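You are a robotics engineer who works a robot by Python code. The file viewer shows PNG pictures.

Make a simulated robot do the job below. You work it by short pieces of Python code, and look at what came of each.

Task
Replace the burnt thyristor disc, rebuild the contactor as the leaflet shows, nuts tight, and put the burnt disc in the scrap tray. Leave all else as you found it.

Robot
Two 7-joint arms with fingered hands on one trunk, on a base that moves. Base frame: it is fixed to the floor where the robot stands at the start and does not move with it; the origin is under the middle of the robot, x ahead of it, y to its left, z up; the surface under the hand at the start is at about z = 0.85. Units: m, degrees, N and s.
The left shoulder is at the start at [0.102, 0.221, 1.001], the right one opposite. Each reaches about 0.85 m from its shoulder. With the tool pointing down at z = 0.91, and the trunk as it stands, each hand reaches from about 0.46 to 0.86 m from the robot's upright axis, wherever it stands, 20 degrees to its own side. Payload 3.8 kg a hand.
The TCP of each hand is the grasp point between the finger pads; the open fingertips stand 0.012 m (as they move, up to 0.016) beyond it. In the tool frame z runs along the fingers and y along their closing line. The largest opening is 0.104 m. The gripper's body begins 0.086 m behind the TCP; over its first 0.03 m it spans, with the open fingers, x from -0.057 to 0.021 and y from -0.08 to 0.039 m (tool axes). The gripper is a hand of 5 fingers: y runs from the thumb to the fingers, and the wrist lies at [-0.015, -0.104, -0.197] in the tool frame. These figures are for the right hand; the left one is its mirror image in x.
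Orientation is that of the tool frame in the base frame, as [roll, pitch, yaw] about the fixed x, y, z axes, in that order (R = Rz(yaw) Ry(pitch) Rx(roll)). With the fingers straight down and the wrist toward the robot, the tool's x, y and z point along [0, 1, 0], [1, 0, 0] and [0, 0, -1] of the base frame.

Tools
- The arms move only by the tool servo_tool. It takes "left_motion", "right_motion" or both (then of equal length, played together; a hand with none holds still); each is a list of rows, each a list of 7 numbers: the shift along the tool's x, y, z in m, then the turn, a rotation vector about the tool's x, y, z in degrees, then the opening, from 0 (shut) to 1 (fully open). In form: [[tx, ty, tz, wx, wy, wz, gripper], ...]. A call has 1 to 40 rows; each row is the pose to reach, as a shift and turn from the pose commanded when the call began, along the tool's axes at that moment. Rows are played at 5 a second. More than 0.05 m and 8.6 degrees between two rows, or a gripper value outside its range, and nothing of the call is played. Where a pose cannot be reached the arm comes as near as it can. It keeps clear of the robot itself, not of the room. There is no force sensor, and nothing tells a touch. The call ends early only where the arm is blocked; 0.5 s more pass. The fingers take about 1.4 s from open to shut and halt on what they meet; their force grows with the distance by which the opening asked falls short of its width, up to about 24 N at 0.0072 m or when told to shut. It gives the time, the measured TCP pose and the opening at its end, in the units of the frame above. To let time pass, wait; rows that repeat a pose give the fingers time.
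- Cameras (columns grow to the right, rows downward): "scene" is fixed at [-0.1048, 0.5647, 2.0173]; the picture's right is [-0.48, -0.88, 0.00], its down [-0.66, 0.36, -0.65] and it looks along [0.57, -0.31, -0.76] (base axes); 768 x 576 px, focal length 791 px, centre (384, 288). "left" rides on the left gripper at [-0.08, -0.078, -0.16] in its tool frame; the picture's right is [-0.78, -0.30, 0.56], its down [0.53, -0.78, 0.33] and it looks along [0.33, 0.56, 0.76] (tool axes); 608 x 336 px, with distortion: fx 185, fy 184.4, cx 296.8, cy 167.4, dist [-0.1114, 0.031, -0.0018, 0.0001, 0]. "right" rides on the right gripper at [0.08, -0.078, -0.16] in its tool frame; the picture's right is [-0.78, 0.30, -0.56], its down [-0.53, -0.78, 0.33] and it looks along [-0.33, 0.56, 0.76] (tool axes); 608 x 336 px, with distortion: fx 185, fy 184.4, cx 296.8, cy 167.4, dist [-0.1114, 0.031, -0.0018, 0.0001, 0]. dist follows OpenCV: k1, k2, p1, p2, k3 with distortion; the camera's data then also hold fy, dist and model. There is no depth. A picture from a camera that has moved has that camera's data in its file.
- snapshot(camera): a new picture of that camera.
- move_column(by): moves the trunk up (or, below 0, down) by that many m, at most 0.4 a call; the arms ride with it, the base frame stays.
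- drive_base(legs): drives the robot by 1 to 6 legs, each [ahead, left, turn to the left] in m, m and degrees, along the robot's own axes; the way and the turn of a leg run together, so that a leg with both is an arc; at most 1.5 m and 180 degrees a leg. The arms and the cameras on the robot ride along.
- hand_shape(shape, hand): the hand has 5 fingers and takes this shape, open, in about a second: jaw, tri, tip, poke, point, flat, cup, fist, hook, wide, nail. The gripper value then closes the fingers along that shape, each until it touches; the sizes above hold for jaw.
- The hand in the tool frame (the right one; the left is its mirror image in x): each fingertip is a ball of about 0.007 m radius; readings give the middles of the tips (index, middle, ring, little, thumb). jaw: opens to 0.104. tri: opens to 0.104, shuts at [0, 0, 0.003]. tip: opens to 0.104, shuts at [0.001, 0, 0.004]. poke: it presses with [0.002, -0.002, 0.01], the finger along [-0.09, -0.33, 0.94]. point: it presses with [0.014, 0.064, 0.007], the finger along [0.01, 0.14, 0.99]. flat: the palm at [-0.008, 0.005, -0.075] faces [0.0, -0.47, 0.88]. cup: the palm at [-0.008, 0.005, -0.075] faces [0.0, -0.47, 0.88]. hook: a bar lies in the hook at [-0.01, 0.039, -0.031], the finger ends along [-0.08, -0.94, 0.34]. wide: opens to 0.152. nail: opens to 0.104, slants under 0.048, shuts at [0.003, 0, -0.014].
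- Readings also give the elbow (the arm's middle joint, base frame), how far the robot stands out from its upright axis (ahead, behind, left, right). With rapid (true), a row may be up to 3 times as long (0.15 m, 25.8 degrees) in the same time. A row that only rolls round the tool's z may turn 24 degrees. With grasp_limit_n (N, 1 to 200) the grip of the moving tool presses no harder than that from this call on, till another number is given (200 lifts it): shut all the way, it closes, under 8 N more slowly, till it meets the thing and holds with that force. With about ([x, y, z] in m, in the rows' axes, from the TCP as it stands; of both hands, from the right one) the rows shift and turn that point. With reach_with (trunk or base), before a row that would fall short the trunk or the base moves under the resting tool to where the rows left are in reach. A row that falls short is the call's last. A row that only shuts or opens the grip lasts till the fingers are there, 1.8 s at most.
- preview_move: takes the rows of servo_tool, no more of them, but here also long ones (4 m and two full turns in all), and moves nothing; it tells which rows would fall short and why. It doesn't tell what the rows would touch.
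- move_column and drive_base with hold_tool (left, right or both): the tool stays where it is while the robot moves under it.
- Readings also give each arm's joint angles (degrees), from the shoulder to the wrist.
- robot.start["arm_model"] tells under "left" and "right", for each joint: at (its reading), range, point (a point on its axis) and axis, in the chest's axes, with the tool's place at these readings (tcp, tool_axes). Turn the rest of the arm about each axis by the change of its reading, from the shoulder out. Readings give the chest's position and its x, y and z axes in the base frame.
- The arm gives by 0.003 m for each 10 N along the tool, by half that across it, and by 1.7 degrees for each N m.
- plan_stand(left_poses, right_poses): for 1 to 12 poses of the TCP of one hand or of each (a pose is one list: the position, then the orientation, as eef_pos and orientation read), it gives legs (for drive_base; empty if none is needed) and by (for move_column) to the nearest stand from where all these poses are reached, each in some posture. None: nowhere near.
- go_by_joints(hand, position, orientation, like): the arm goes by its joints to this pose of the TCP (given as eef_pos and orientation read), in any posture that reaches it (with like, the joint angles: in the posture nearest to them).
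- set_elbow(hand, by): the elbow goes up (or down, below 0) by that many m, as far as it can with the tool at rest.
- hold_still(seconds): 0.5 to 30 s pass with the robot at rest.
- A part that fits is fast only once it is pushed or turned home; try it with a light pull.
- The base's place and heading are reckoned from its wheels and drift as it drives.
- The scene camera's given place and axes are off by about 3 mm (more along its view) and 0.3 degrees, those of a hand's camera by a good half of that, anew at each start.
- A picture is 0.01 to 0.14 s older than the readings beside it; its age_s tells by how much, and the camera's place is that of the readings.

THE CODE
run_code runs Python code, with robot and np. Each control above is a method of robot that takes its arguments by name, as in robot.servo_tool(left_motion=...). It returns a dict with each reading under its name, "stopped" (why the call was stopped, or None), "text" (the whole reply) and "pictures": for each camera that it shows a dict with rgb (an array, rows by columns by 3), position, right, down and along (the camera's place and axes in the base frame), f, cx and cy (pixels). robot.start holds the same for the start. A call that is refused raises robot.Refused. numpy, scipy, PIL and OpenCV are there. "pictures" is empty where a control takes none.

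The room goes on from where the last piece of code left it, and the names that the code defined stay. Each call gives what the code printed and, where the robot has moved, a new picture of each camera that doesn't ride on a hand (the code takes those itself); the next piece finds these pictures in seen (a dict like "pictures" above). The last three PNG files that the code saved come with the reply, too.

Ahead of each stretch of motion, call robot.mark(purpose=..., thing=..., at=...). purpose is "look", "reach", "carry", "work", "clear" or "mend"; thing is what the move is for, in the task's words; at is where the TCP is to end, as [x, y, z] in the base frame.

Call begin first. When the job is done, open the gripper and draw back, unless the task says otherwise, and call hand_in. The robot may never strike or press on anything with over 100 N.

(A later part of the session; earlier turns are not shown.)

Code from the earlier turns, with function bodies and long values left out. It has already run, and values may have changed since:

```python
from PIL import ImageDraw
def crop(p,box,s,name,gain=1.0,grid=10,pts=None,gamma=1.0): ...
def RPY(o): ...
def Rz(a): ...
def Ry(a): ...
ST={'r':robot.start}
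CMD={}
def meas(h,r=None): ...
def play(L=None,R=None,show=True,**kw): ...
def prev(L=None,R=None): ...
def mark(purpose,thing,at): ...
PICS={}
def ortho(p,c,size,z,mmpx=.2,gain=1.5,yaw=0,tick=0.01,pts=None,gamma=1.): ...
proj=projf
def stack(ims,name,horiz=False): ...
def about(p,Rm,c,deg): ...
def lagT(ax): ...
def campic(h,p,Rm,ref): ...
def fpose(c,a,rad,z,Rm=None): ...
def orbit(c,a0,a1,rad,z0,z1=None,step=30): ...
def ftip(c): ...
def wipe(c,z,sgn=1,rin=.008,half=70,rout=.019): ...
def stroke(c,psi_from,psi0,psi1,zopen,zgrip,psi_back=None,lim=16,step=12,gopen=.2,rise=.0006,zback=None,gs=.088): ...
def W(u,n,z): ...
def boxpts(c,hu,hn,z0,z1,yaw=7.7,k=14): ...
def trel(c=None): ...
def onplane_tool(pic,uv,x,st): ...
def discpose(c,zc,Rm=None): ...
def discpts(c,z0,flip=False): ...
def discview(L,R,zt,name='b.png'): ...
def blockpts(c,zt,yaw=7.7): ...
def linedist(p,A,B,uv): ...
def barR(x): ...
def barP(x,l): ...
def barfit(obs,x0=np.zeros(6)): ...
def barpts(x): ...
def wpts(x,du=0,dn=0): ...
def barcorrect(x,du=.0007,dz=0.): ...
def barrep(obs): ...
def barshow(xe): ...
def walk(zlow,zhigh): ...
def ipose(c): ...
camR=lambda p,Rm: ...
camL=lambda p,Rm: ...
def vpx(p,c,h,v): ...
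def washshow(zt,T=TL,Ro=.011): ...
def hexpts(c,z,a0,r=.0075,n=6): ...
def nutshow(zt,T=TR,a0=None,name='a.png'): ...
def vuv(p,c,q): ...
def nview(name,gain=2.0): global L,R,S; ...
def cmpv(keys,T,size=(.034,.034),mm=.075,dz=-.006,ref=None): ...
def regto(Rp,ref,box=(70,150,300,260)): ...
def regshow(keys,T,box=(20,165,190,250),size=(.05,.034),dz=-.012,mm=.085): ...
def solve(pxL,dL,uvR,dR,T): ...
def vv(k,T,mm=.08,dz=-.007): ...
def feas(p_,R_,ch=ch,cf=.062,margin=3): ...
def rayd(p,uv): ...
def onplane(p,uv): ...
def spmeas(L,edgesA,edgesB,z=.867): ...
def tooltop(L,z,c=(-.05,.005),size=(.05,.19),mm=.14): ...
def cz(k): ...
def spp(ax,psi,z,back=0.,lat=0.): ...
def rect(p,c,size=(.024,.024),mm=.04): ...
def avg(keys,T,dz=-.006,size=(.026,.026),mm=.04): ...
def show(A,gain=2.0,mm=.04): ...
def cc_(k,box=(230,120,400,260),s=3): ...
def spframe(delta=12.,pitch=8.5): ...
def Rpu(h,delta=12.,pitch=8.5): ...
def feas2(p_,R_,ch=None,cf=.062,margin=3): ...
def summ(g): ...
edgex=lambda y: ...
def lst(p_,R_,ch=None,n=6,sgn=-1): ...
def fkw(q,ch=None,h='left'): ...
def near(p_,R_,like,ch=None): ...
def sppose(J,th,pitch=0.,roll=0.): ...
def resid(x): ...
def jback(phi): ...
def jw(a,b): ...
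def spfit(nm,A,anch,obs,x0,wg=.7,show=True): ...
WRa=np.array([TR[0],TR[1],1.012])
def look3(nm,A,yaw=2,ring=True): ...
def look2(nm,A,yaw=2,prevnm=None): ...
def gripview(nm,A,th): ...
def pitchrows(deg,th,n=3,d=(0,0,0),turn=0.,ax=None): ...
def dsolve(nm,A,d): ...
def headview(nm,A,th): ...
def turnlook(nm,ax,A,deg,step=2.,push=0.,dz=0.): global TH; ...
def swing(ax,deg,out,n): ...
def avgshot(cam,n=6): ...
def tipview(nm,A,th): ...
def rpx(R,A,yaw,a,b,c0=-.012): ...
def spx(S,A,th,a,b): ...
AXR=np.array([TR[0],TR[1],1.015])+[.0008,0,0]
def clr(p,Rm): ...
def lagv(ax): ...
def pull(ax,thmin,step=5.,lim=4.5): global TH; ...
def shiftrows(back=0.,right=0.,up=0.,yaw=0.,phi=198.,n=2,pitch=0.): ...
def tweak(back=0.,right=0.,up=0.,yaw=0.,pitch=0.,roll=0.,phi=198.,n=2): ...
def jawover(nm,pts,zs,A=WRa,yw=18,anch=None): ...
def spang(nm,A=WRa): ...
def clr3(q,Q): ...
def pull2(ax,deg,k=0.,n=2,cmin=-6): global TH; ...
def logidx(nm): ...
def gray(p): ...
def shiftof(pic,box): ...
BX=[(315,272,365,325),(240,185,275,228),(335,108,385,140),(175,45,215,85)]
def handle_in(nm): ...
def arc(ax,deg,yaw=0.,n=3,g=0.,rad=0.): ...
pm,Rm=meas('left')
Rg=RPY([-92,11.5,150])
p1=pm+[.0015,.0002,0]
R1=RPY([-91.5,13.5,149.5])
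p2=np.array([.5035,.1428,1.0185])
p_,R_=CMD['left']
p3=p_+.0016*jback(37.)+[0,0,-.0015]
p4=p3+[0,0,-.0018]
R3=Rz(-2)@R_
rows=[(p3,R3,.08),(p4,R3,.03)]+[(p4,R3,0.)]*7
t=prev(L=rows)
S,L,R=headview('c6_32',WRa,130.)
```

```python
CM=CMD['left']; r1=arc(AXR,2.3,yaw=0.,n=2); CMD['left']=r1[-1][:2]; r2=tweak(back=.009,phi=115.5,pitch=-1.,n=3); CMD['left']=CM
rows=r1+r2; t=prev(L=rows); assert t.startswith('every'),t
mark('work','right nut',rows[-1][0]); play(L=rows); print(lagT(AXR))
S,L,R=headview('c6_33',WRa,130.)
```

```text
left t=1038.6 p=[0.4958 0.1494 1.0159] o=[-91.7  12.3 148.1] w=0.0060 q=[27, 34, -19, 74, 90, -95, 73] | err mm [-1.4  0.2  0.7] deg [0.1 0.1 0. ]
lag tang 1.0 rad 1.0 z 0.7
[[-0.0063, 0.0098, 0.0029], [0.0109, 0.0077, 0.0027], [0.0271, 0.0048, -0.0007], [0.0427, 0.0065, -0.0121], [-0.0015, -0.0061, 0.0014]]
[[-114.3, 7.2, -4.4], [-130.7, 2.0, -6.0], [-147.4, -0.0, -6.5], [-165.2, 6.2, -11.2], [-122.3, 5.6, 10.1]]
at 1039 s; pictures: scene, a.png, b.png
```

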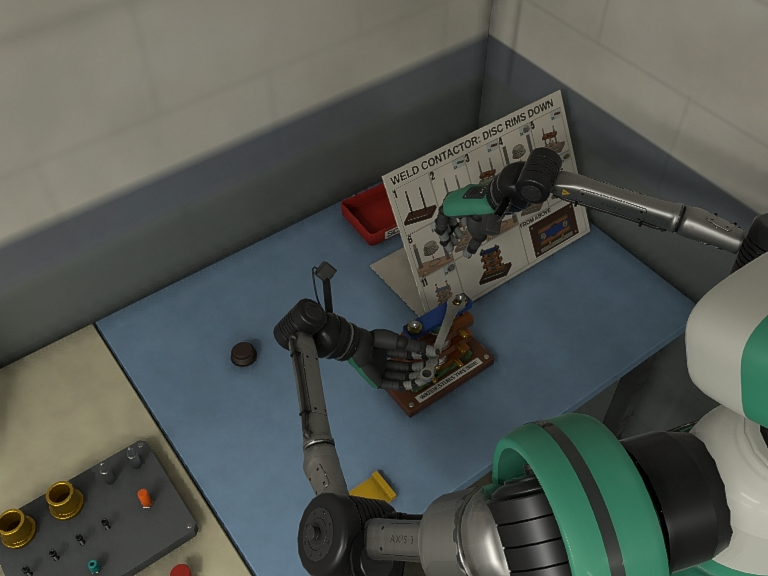

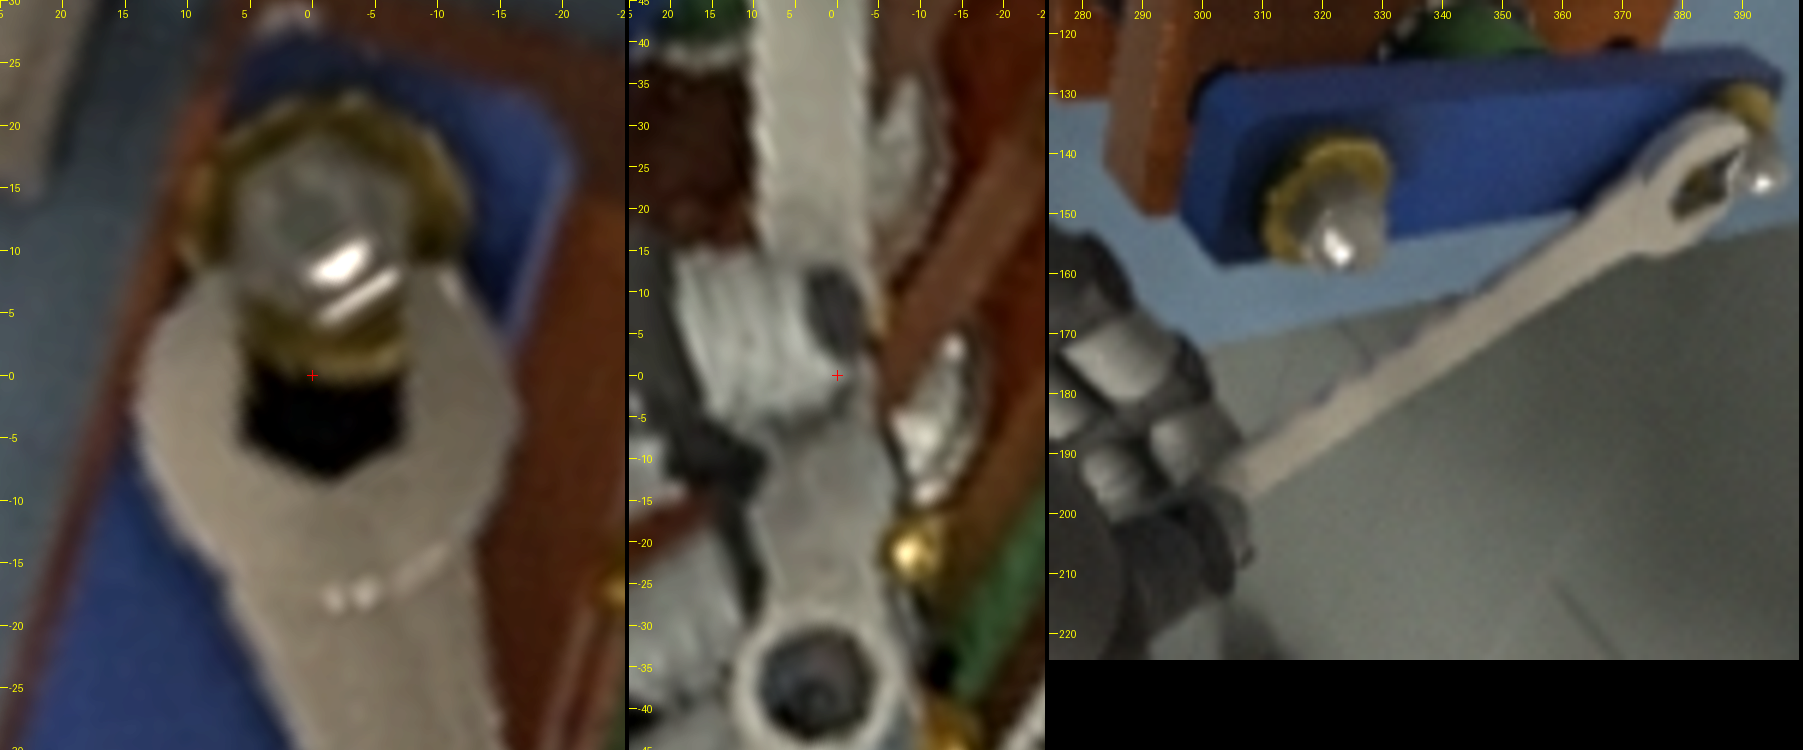

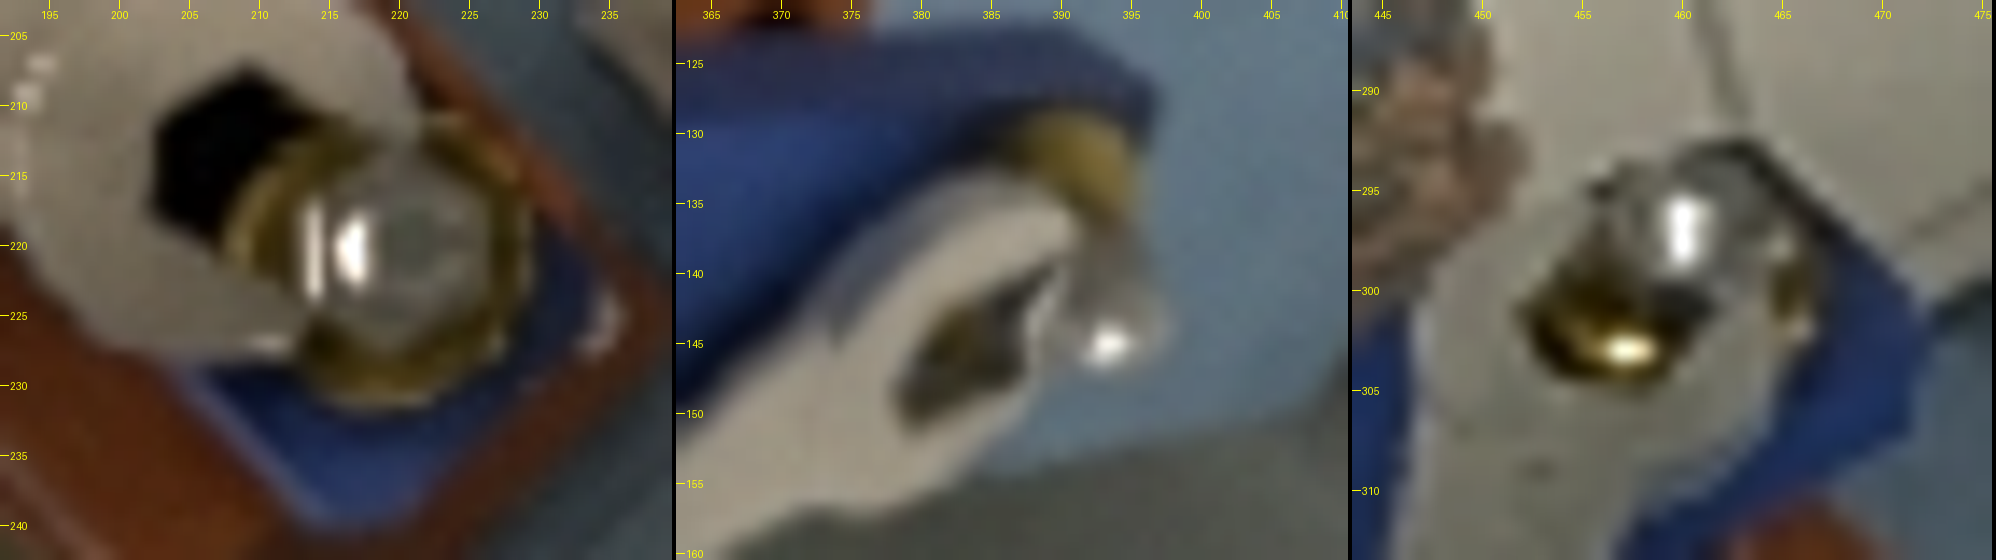

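```python
CM=CMD['left']; r1=tweak(back=.0052,phi=115.5,pitch=-2.5,n=2); CMD['left']=r1[-1][:2]; r2=pitchrows(-.8,130,4,turn=20,ax=AXR); CMD['left']=CM
rows=r1+r2; t=prev(L=rows); assert t.startswith('every'),t
mark('work','right nut',rows[-1][0]); play(L=rows); print(lagT(AXR))
S,L,R=tipview('c6_34',WRa,150.)
```

```text
left t=1040.2 p=[0.4623 0.1215 1.0151] o=[-91.1  15.7 168.2] w=0.0060 q=[3, 37, -9, 101, 86, -73, 91] | err mm [-1.9 -0.4 -0.1] deg [ 0.4 -0.2  0. ]
lag tang 1.4 rad 1.3 z -0.1
[[-0.0047, 0.0111, 0.0033], [0.0114, 0.0066, 0.0033], [0.0271, 0.0048, -0.0007], [0.0427, 0.0065, -0.0121], [-0.0002, -0.0049, 0.0012]]
at 1040 s; pictures: scene, a.png
```

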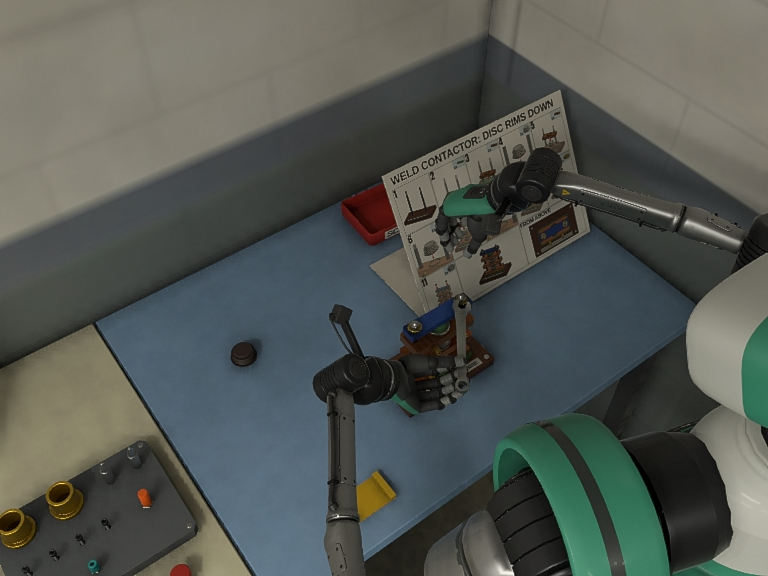

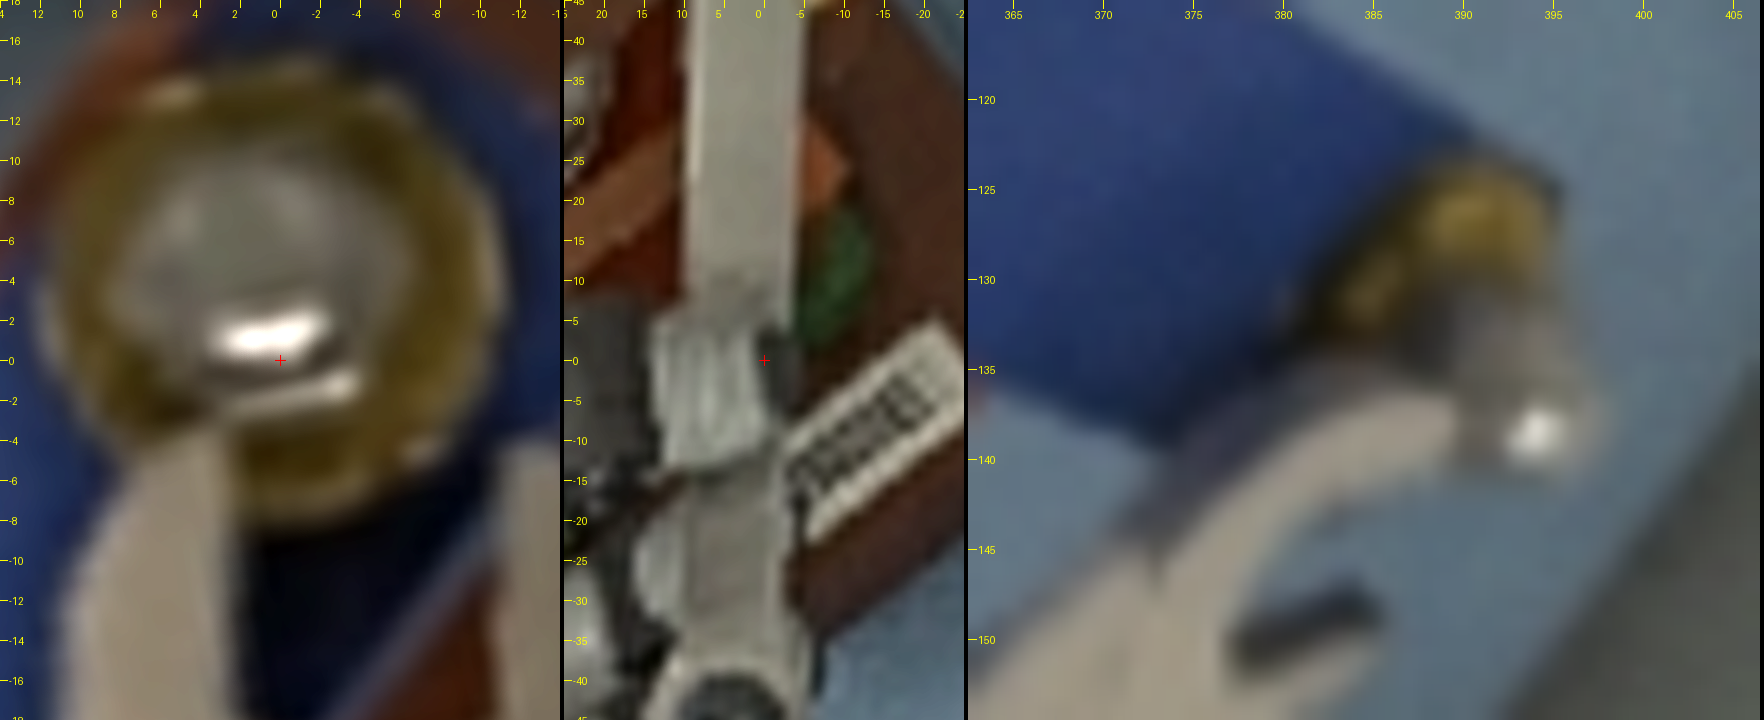

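```python
print(AXR-WRa)
CM=CMD['left']; rows=[]
n=8
for k in range(1,n+1):
    f_=min(1,k/4); p_=CM[0]+f_*(.0038*jback(45.)+.0003*jback(135.)); q,Q=about(p_,CM[1],AXR,42.5*k/n); rows.append((q,Q,0.))
t=prev(L=rows); assert t.startswith('every'),t
mark('work','right nut',rows[-1][0]); play(L=rows); print(lagT(AXR))
S,L,R=tipview('c6_35',WRa,190.)
```

```text
[0.0008 0.     0.003 ]
left t=1042.4 p=[0.4435 0.0355 1.016 ] o=[ -90.9   15.7 -149.3] w=0.0060 q=[-18, 13, -17, 126, 20, -53, 144] | err mm [-0.3  0.1  0.8] deg [ 0.3  0.  -0. ]
lag tang -0.1 rad 0.3 z 0.8
[[-0.0047, 0.0111, 0.0033], [0.0122, 0.0071, 0.0022], [0.0272, 0.0034, -0.001], [0.0427, 0.0065, -0.0121], [-0.0002, -0.0049, 0.0012]]
at 1042 s; pictures: scene, a.png
```

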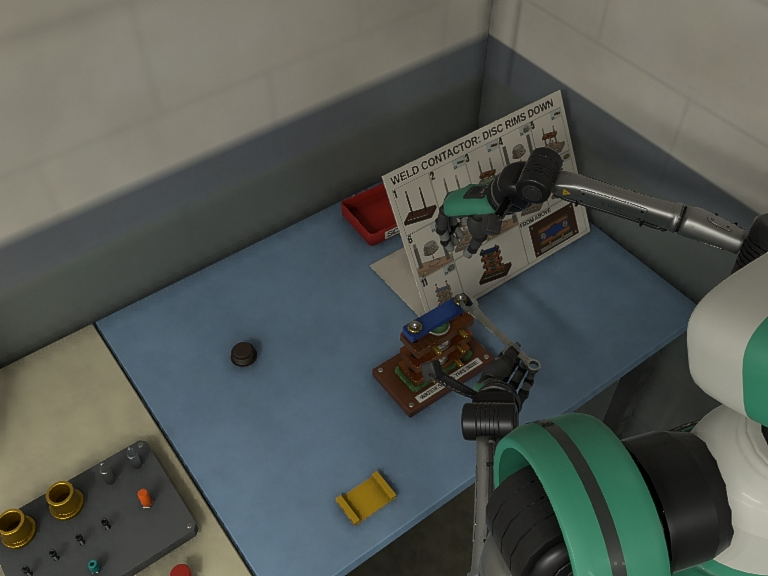

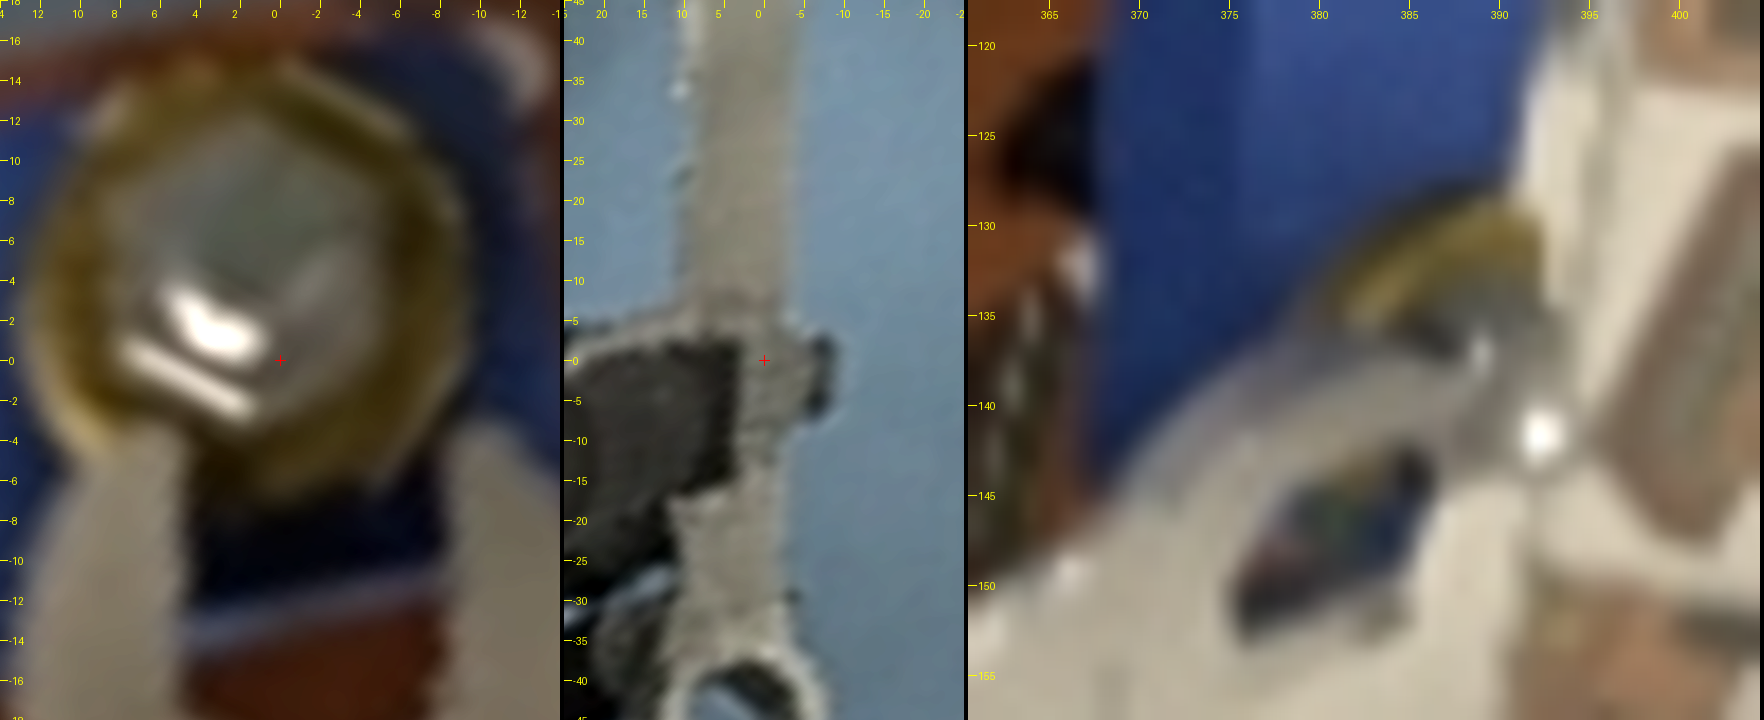

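```python
def jawover(nm,pts,zs,nutc,anch,A=WRa,th=190):
    yw=th-195; R=PICS[nm,'r']; L=PICS[nm,'l']; out=[]
    c0=A+Rz(yw)@[-.005,-.0015,0]
    nut=np.array([*(c0+Rz(yw)@[nutc[1]*1e-3,nutc[0]*1e-3,0])[:2],1.018])
    stp=nut+[0,0,.0055]
    for z in zs:
        P=[]
        for lat,fw in pts:
            X=np.array([*(c0+Rz(yw)@[fw*1e-3,lat*1e-3,0])[:2],1.018]); c=R['position']; X=c+(X-c)*(z-c[2])/(X[2]-c[2]); P.append(X)
        w=[np.array([*nut[:2],1.012])+.0115*jback(a) for a in range(0,360,20)]
        off=np.array(anch)-proj(L,stp)[0]
        uv=proj(L,np.array(P+w))+off
        u=np.round(anch).astype(int)
        im=crop(L,(u[0]-30,u[1]-20,u[0]+8,u[1]+20),15,None,gain=1.7,grid=5,pts=uv); ImageDraw.Draw(im).text((40,30),'%.3f'%z,fill='white'); out.append(im)
    stack(out,'b.png',True)
pts=[(5,-3.5),(4.9,-8),(4.9,-13),(5,-18.3),(-1.4,-22),(-7.8,-18),(-8,-11),(-8.3,-3.5),(7.5,-3.3),(10.3,-6),(12.3,-11),(13.2,-17)]
jawover('c6_35',pts,[1.018,1.021,1.024],(1.55,4.6),(392.3,141.7))
```

```text
at 1042 s; pictures: b.png
```

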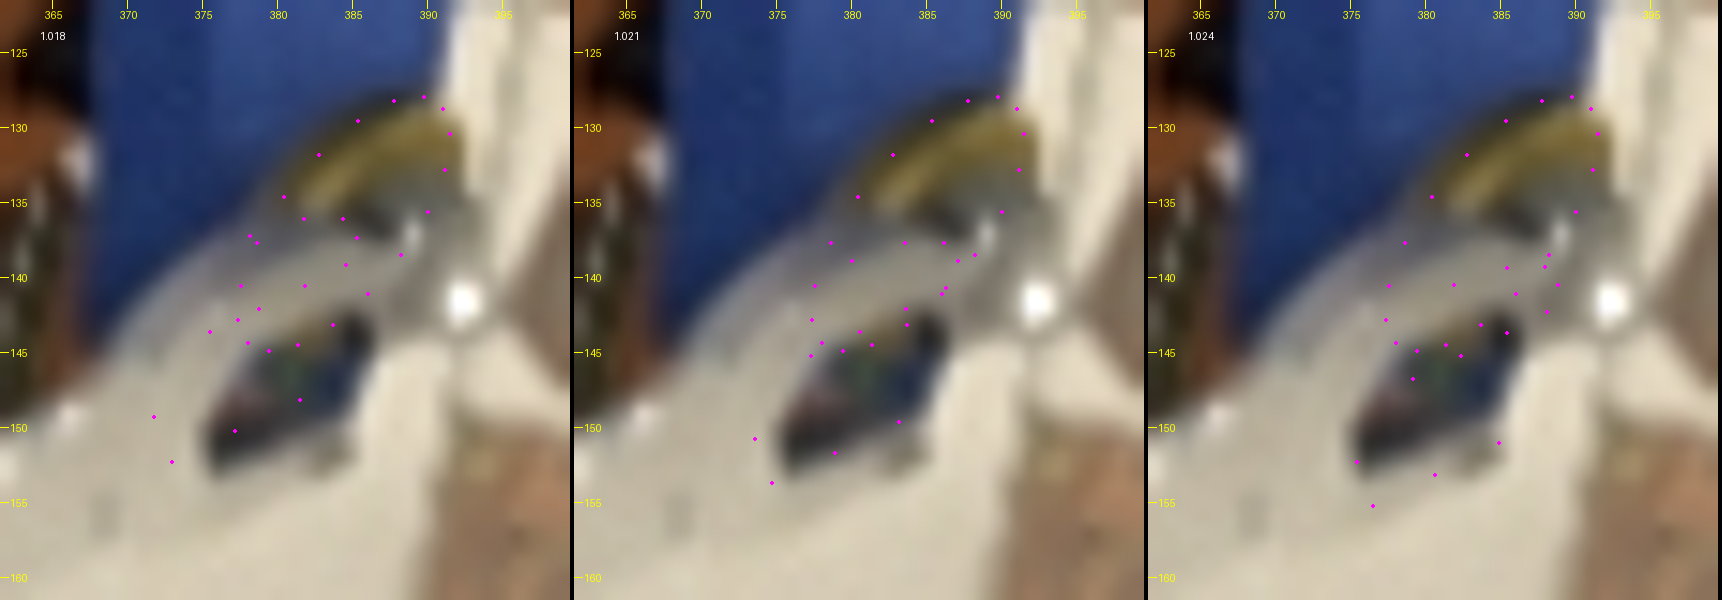

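```python
rows=tweak(back=-.002,yaw=1.5,pitch=.6,phi=175.,n=3); t=prev(L=rows); assert t.startswith('every'),t
mark('work','right nut',rows[-1][0]); play(L=rows)
S,L,R=tipview('c6_36',WRa,190.)
```

```text
left t=1043.3 p=[0.4456 0.0342 1.0141] o=[ -90.7   15.  -147.9] w=0.0060 q=[-18, 12, -17, 126, 19, -53, 145] | err mm [-0.2 -1.  -1.1] deg [-0.2 -0.1 -0.2]
[[-0.0047, 0.0111, 0.0033], [0.0122, 0.0071, 0.0022], [0.0272, 0.0034, -0.001], [0.0427, 0.0065, -0.0121], [-0.0002, -0.0049, 0.0012]]
at 1043 s; pictures: scene, a.png
```

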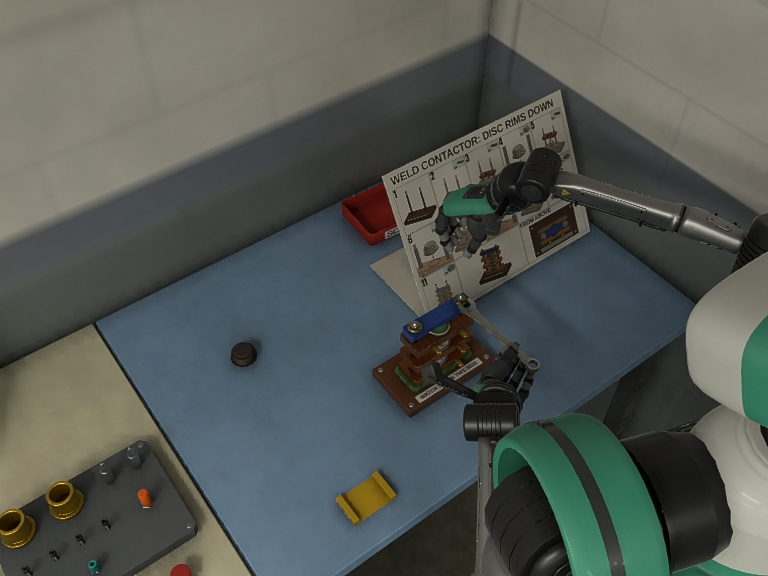

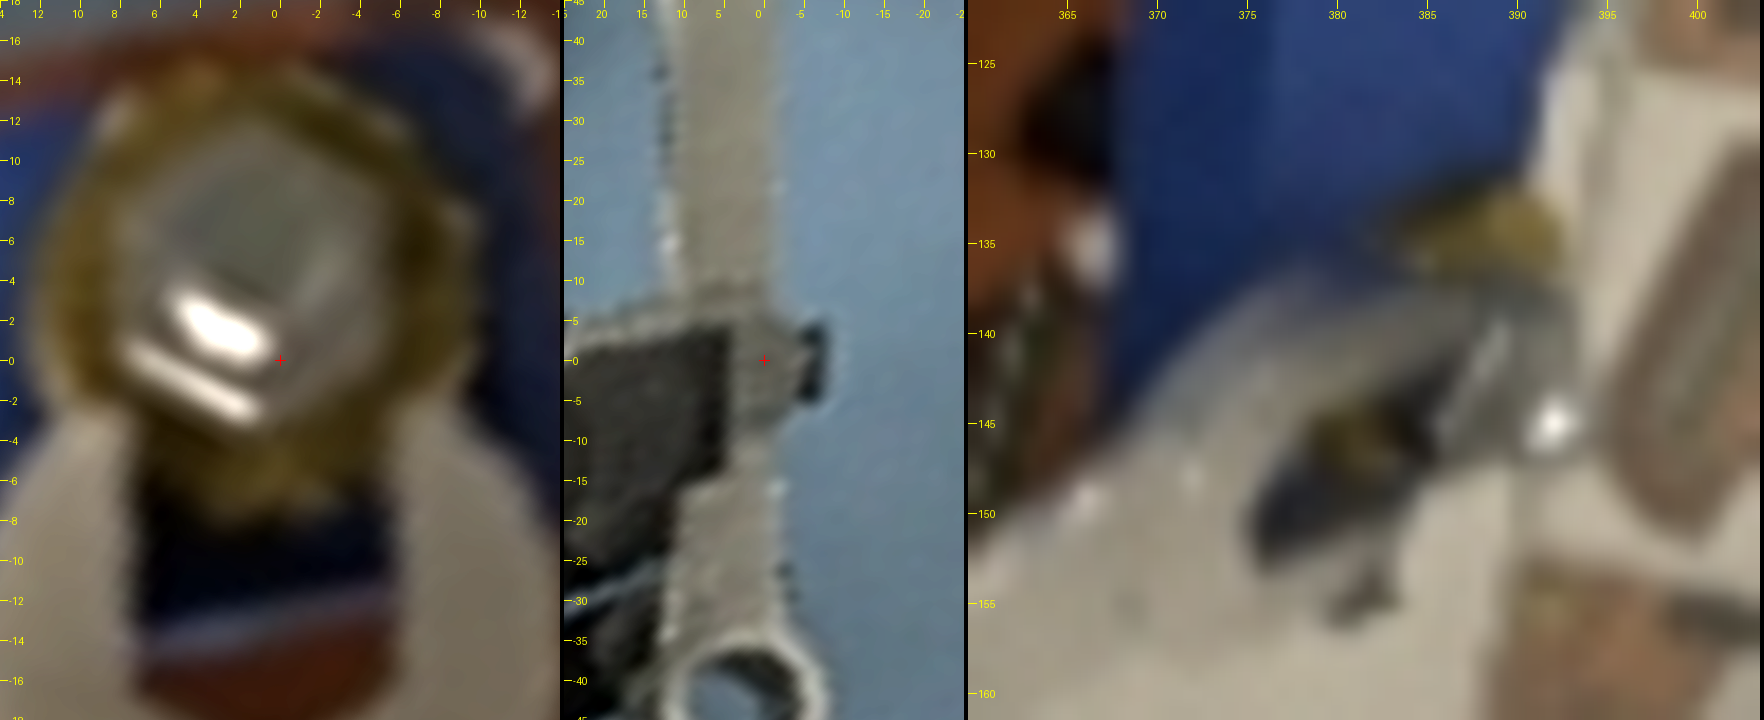

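```python
CM=CMD['left']; r1=tweak(back=-.0015,yaw=.25,phi=175.,n=1); CMD['left']=r1[-1][:2]; r2=tweak(back=-.003,phi=175.,n=2); CMD['left']=CM
rows=r1+r2; t=prev(L=rows); assert t.startswith('every'),t
mark('work','right nut',rows[-1][0]); play(L=rows)
S,L,R=tipview('c6_37',WRa,190.)
```

```text
left t=1044.1 p=[0.447  0.0355 1.0155] o=[ -90.7   15.1 -148. ] w=0.0060 q=[-18, 12, -17, 126, 19, -53, 145] | err mm [-3.2  0.6  0.3] deg [-0.1 -0.1 -0.6]
[[-0.0044, 0.0105, 0.0028], [0.0122, 0.0071, 0.0022], [0.0272, 0.0034, -0.001], [0.0427, 0.0065, -0.0121], [-0.0002, -0.0049, 0.0012]]
at 1044 s; pictures: scene, a.png
```

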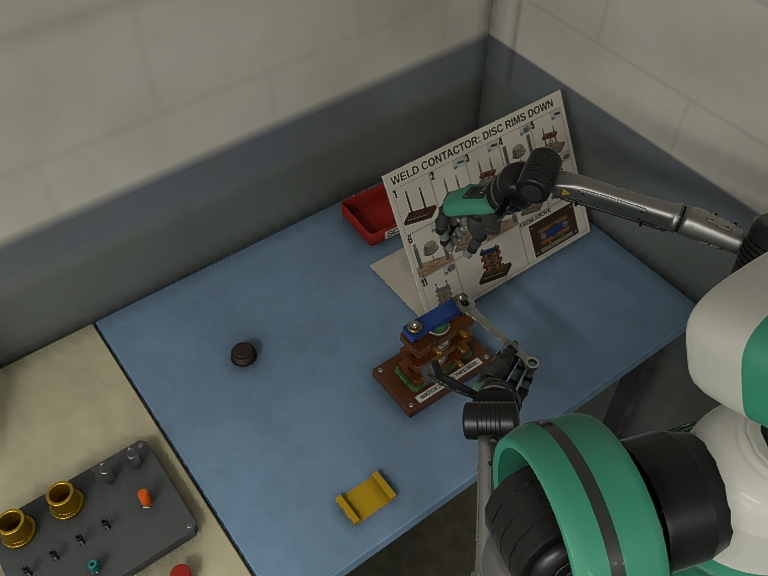

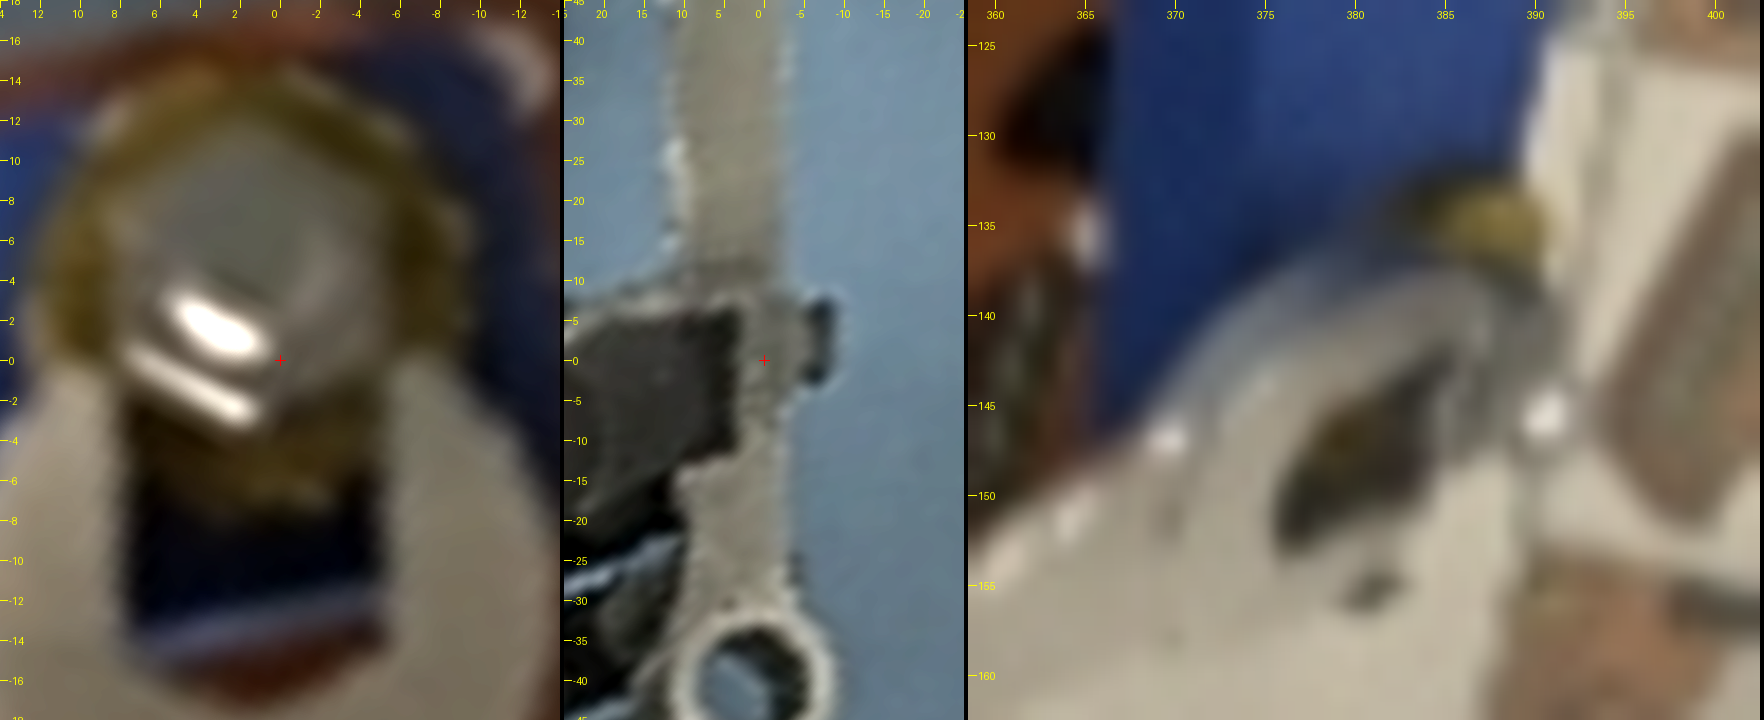

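```python
rows=tweak(back=-.0025,phi=175.,n=2); t=prev(L=rows); assert t.startswith('every'),t
mark('work','right nut',rows[-1][0]); play(L=rows)
S,L,R=tipview('c6_38',WRa,190.)
```

```text
left t=1045.0 p=[0.451  0.0345 1.0144] o=[ -90.7   15.1 -148. ] w=0.0054 q=[-17, 12, -17, 125, 20, -53, 145] | err mm [-1.7 -0.1 -0.8] deg [-0.1 -0.1 -0.6]
[[-0.0044, 0.0105, 0.0028], [0.0122, 0.0071, 0.0022], [0.0279, 0.0058, 0.0], [0.0427, 0.0065, -0.0121], [0.0003, -0.0053, 0.0023]]
at 1045 s; pictures: scene, a.png
```

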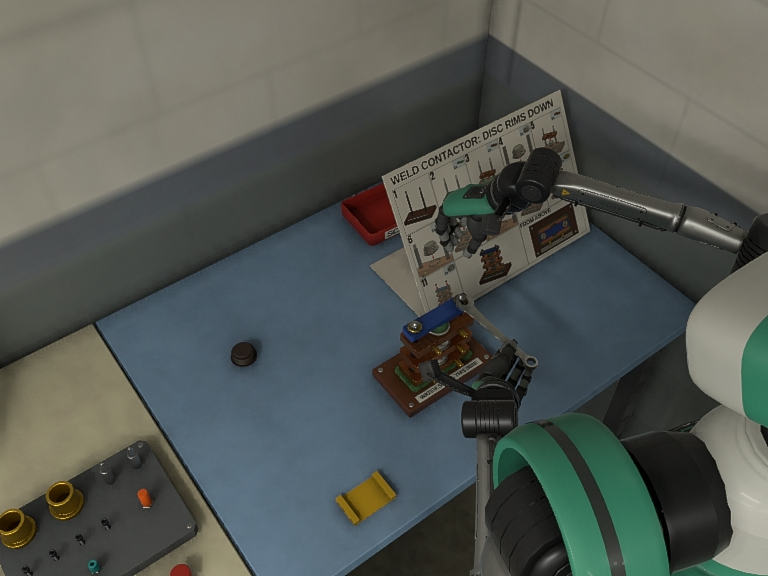

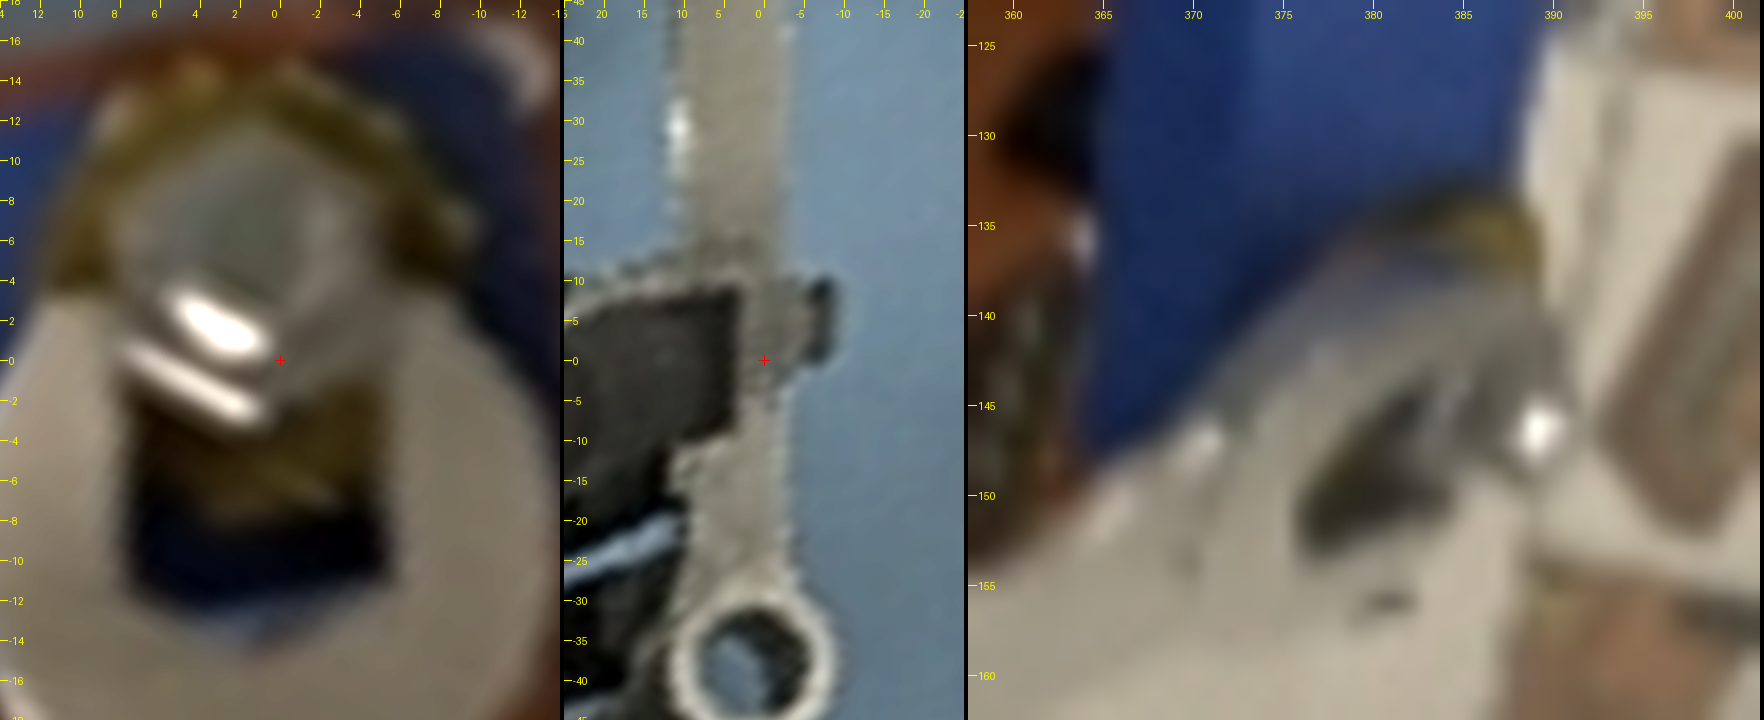

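```python
rows=tweak(back=-.011,pitch=2.8,phi=175.,n=4); t=prev(L=rows); assert t.startswith('every'),t
mark('work','right nut',rows[-1][0]); play(L=rows); TH=190.; print(lagT(AXR))
S,L,R=headview('c6_39',WRa,190.); print(' | '.join(shiftof(R,b) for b in BX))
```

```text
left t=1046.3 p=[0.4607 0.0318 1.0155] o=[ -92.    12.5 -147.8] w=0.0044 q=[-14, 10, -16, 124, 21, -57, 146] | err mm [-3.  -1.9  0.3] deg [ 0.1 -0.  -0. ]
lag tang 1.4 rad 3.3 z 0.3
[[-0.0064, 0.01, 0.0042], [0.0122, 0.0071, 0.0022], [0.0276, 0.0051, 0.0005], [0.0427, 0.0065, -0.0121], [0.0003, -0.0053, 0.0023]]
[[-101.0, -0.1, -5.0], [-119.2, -5.4, -6.1], [-134.1, -9.8, -7.5], [-152.3, -3.5, -11.7], [-110.7, -2.5, 8.5]]
-0.06 -0.18 (0.99) |  0.04 -0.06 (1.00) | -0.11  0.03 (1.00) |  0.12 -0.06 (1.00)
at 1046 s; pictures: scene, a.png, b.png
```

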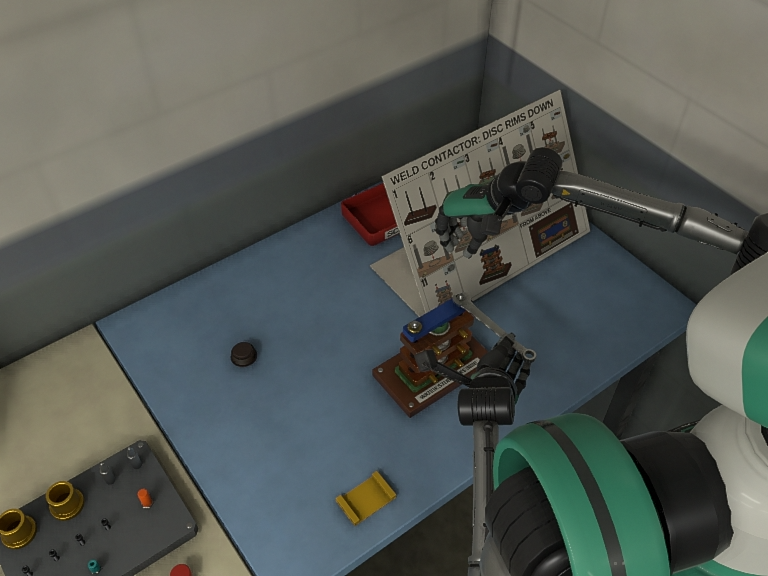

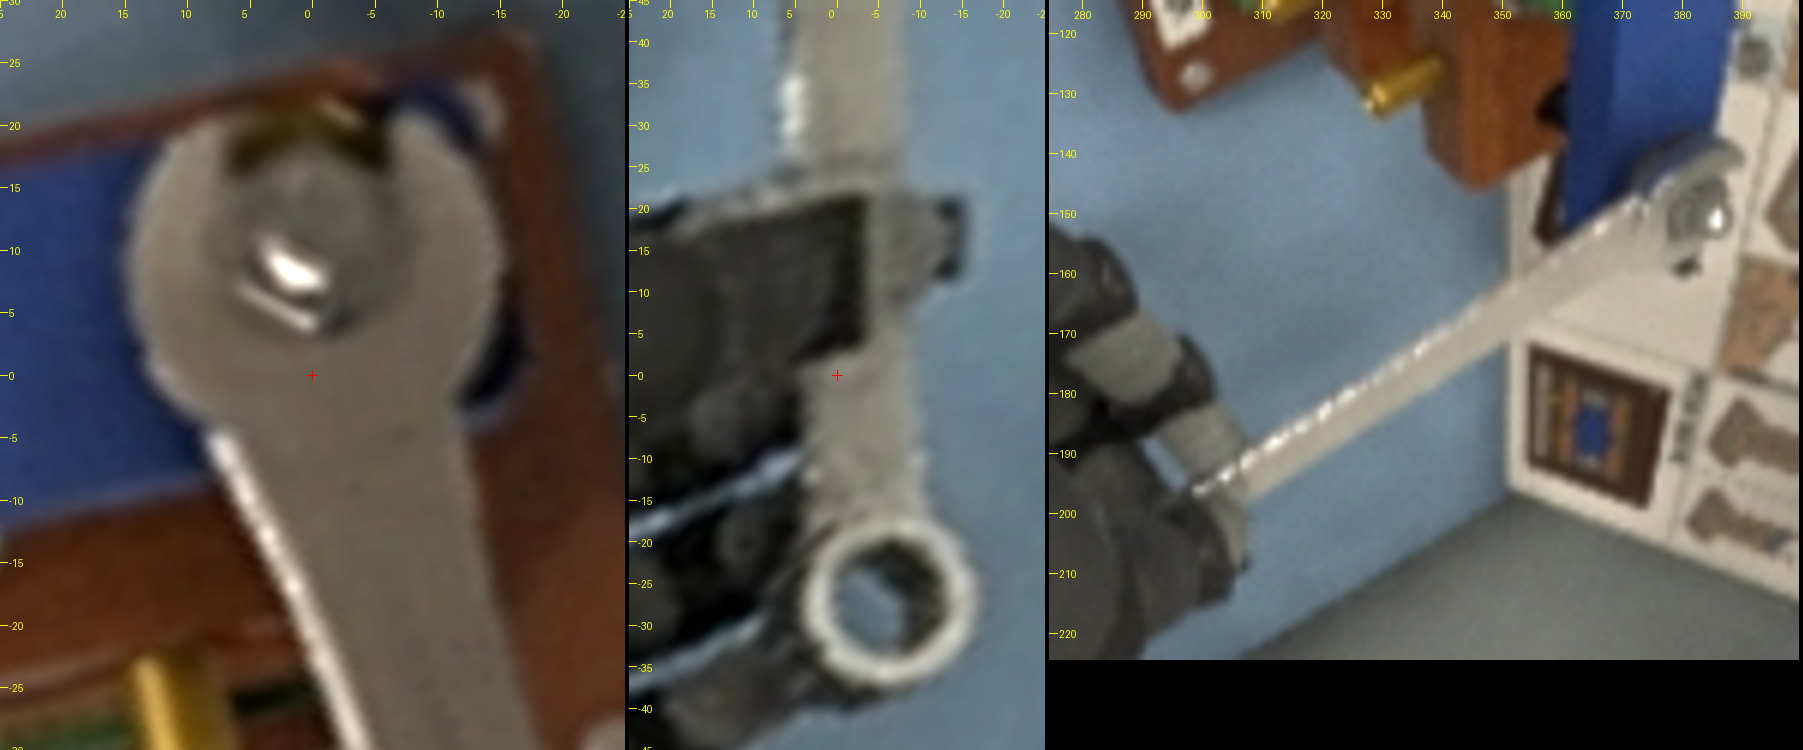

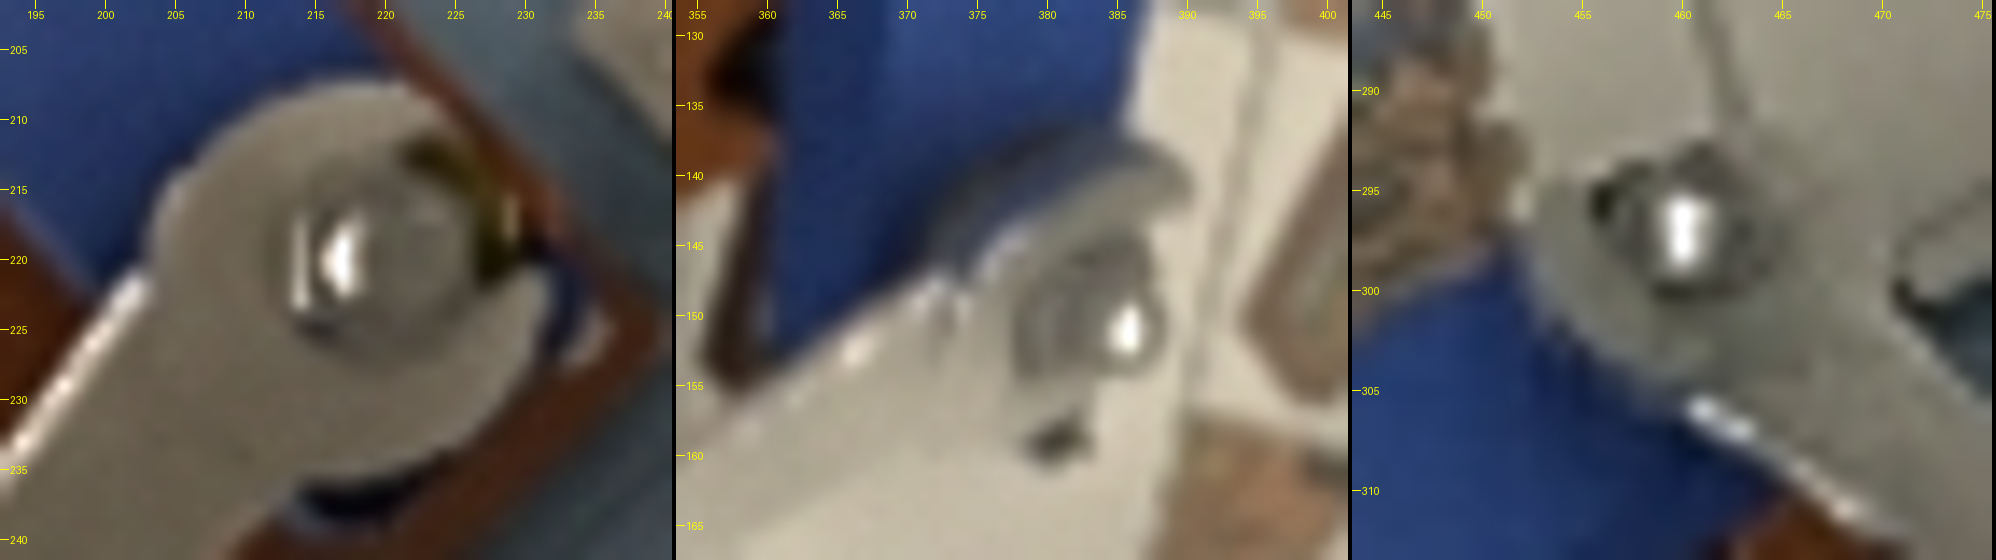

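```python
pull2(AXR,10,1.,n=4)
S,L,R=headview('c6_40',WRa,190.); print(' | '.join(shiftof(R,b) for b in BX)); handle_in('c6_40').save('c.png')
```

```text
180.0 lag tang 7.1 rad 1.9 z 0.9 (49, 13)
[[-0.0076, 0.01, 0.004], [0.0113, 0.0071, 0.0025], [0.0282, 0.004, 0.0003], [0.0421, 0.0054, -0.0116], [0.0003, -0.0053, 0.0023]]
[[-98.2, 12.2, -4.2], [-117.2, 9.6, -5.3], [-134.4, 8.1, -5.8], [-150.0, 17.0, -9.7], [-109.2, 11.0, 9.1]]
-0.29 -0.72 (0.99) | -0.64 -0.86 (1.00) | -0.89 -1.12 (0.97) | -0.52 -0.44 (0.96)
at 1048 s; pictures: scene, a.png, b.png, c.png
```

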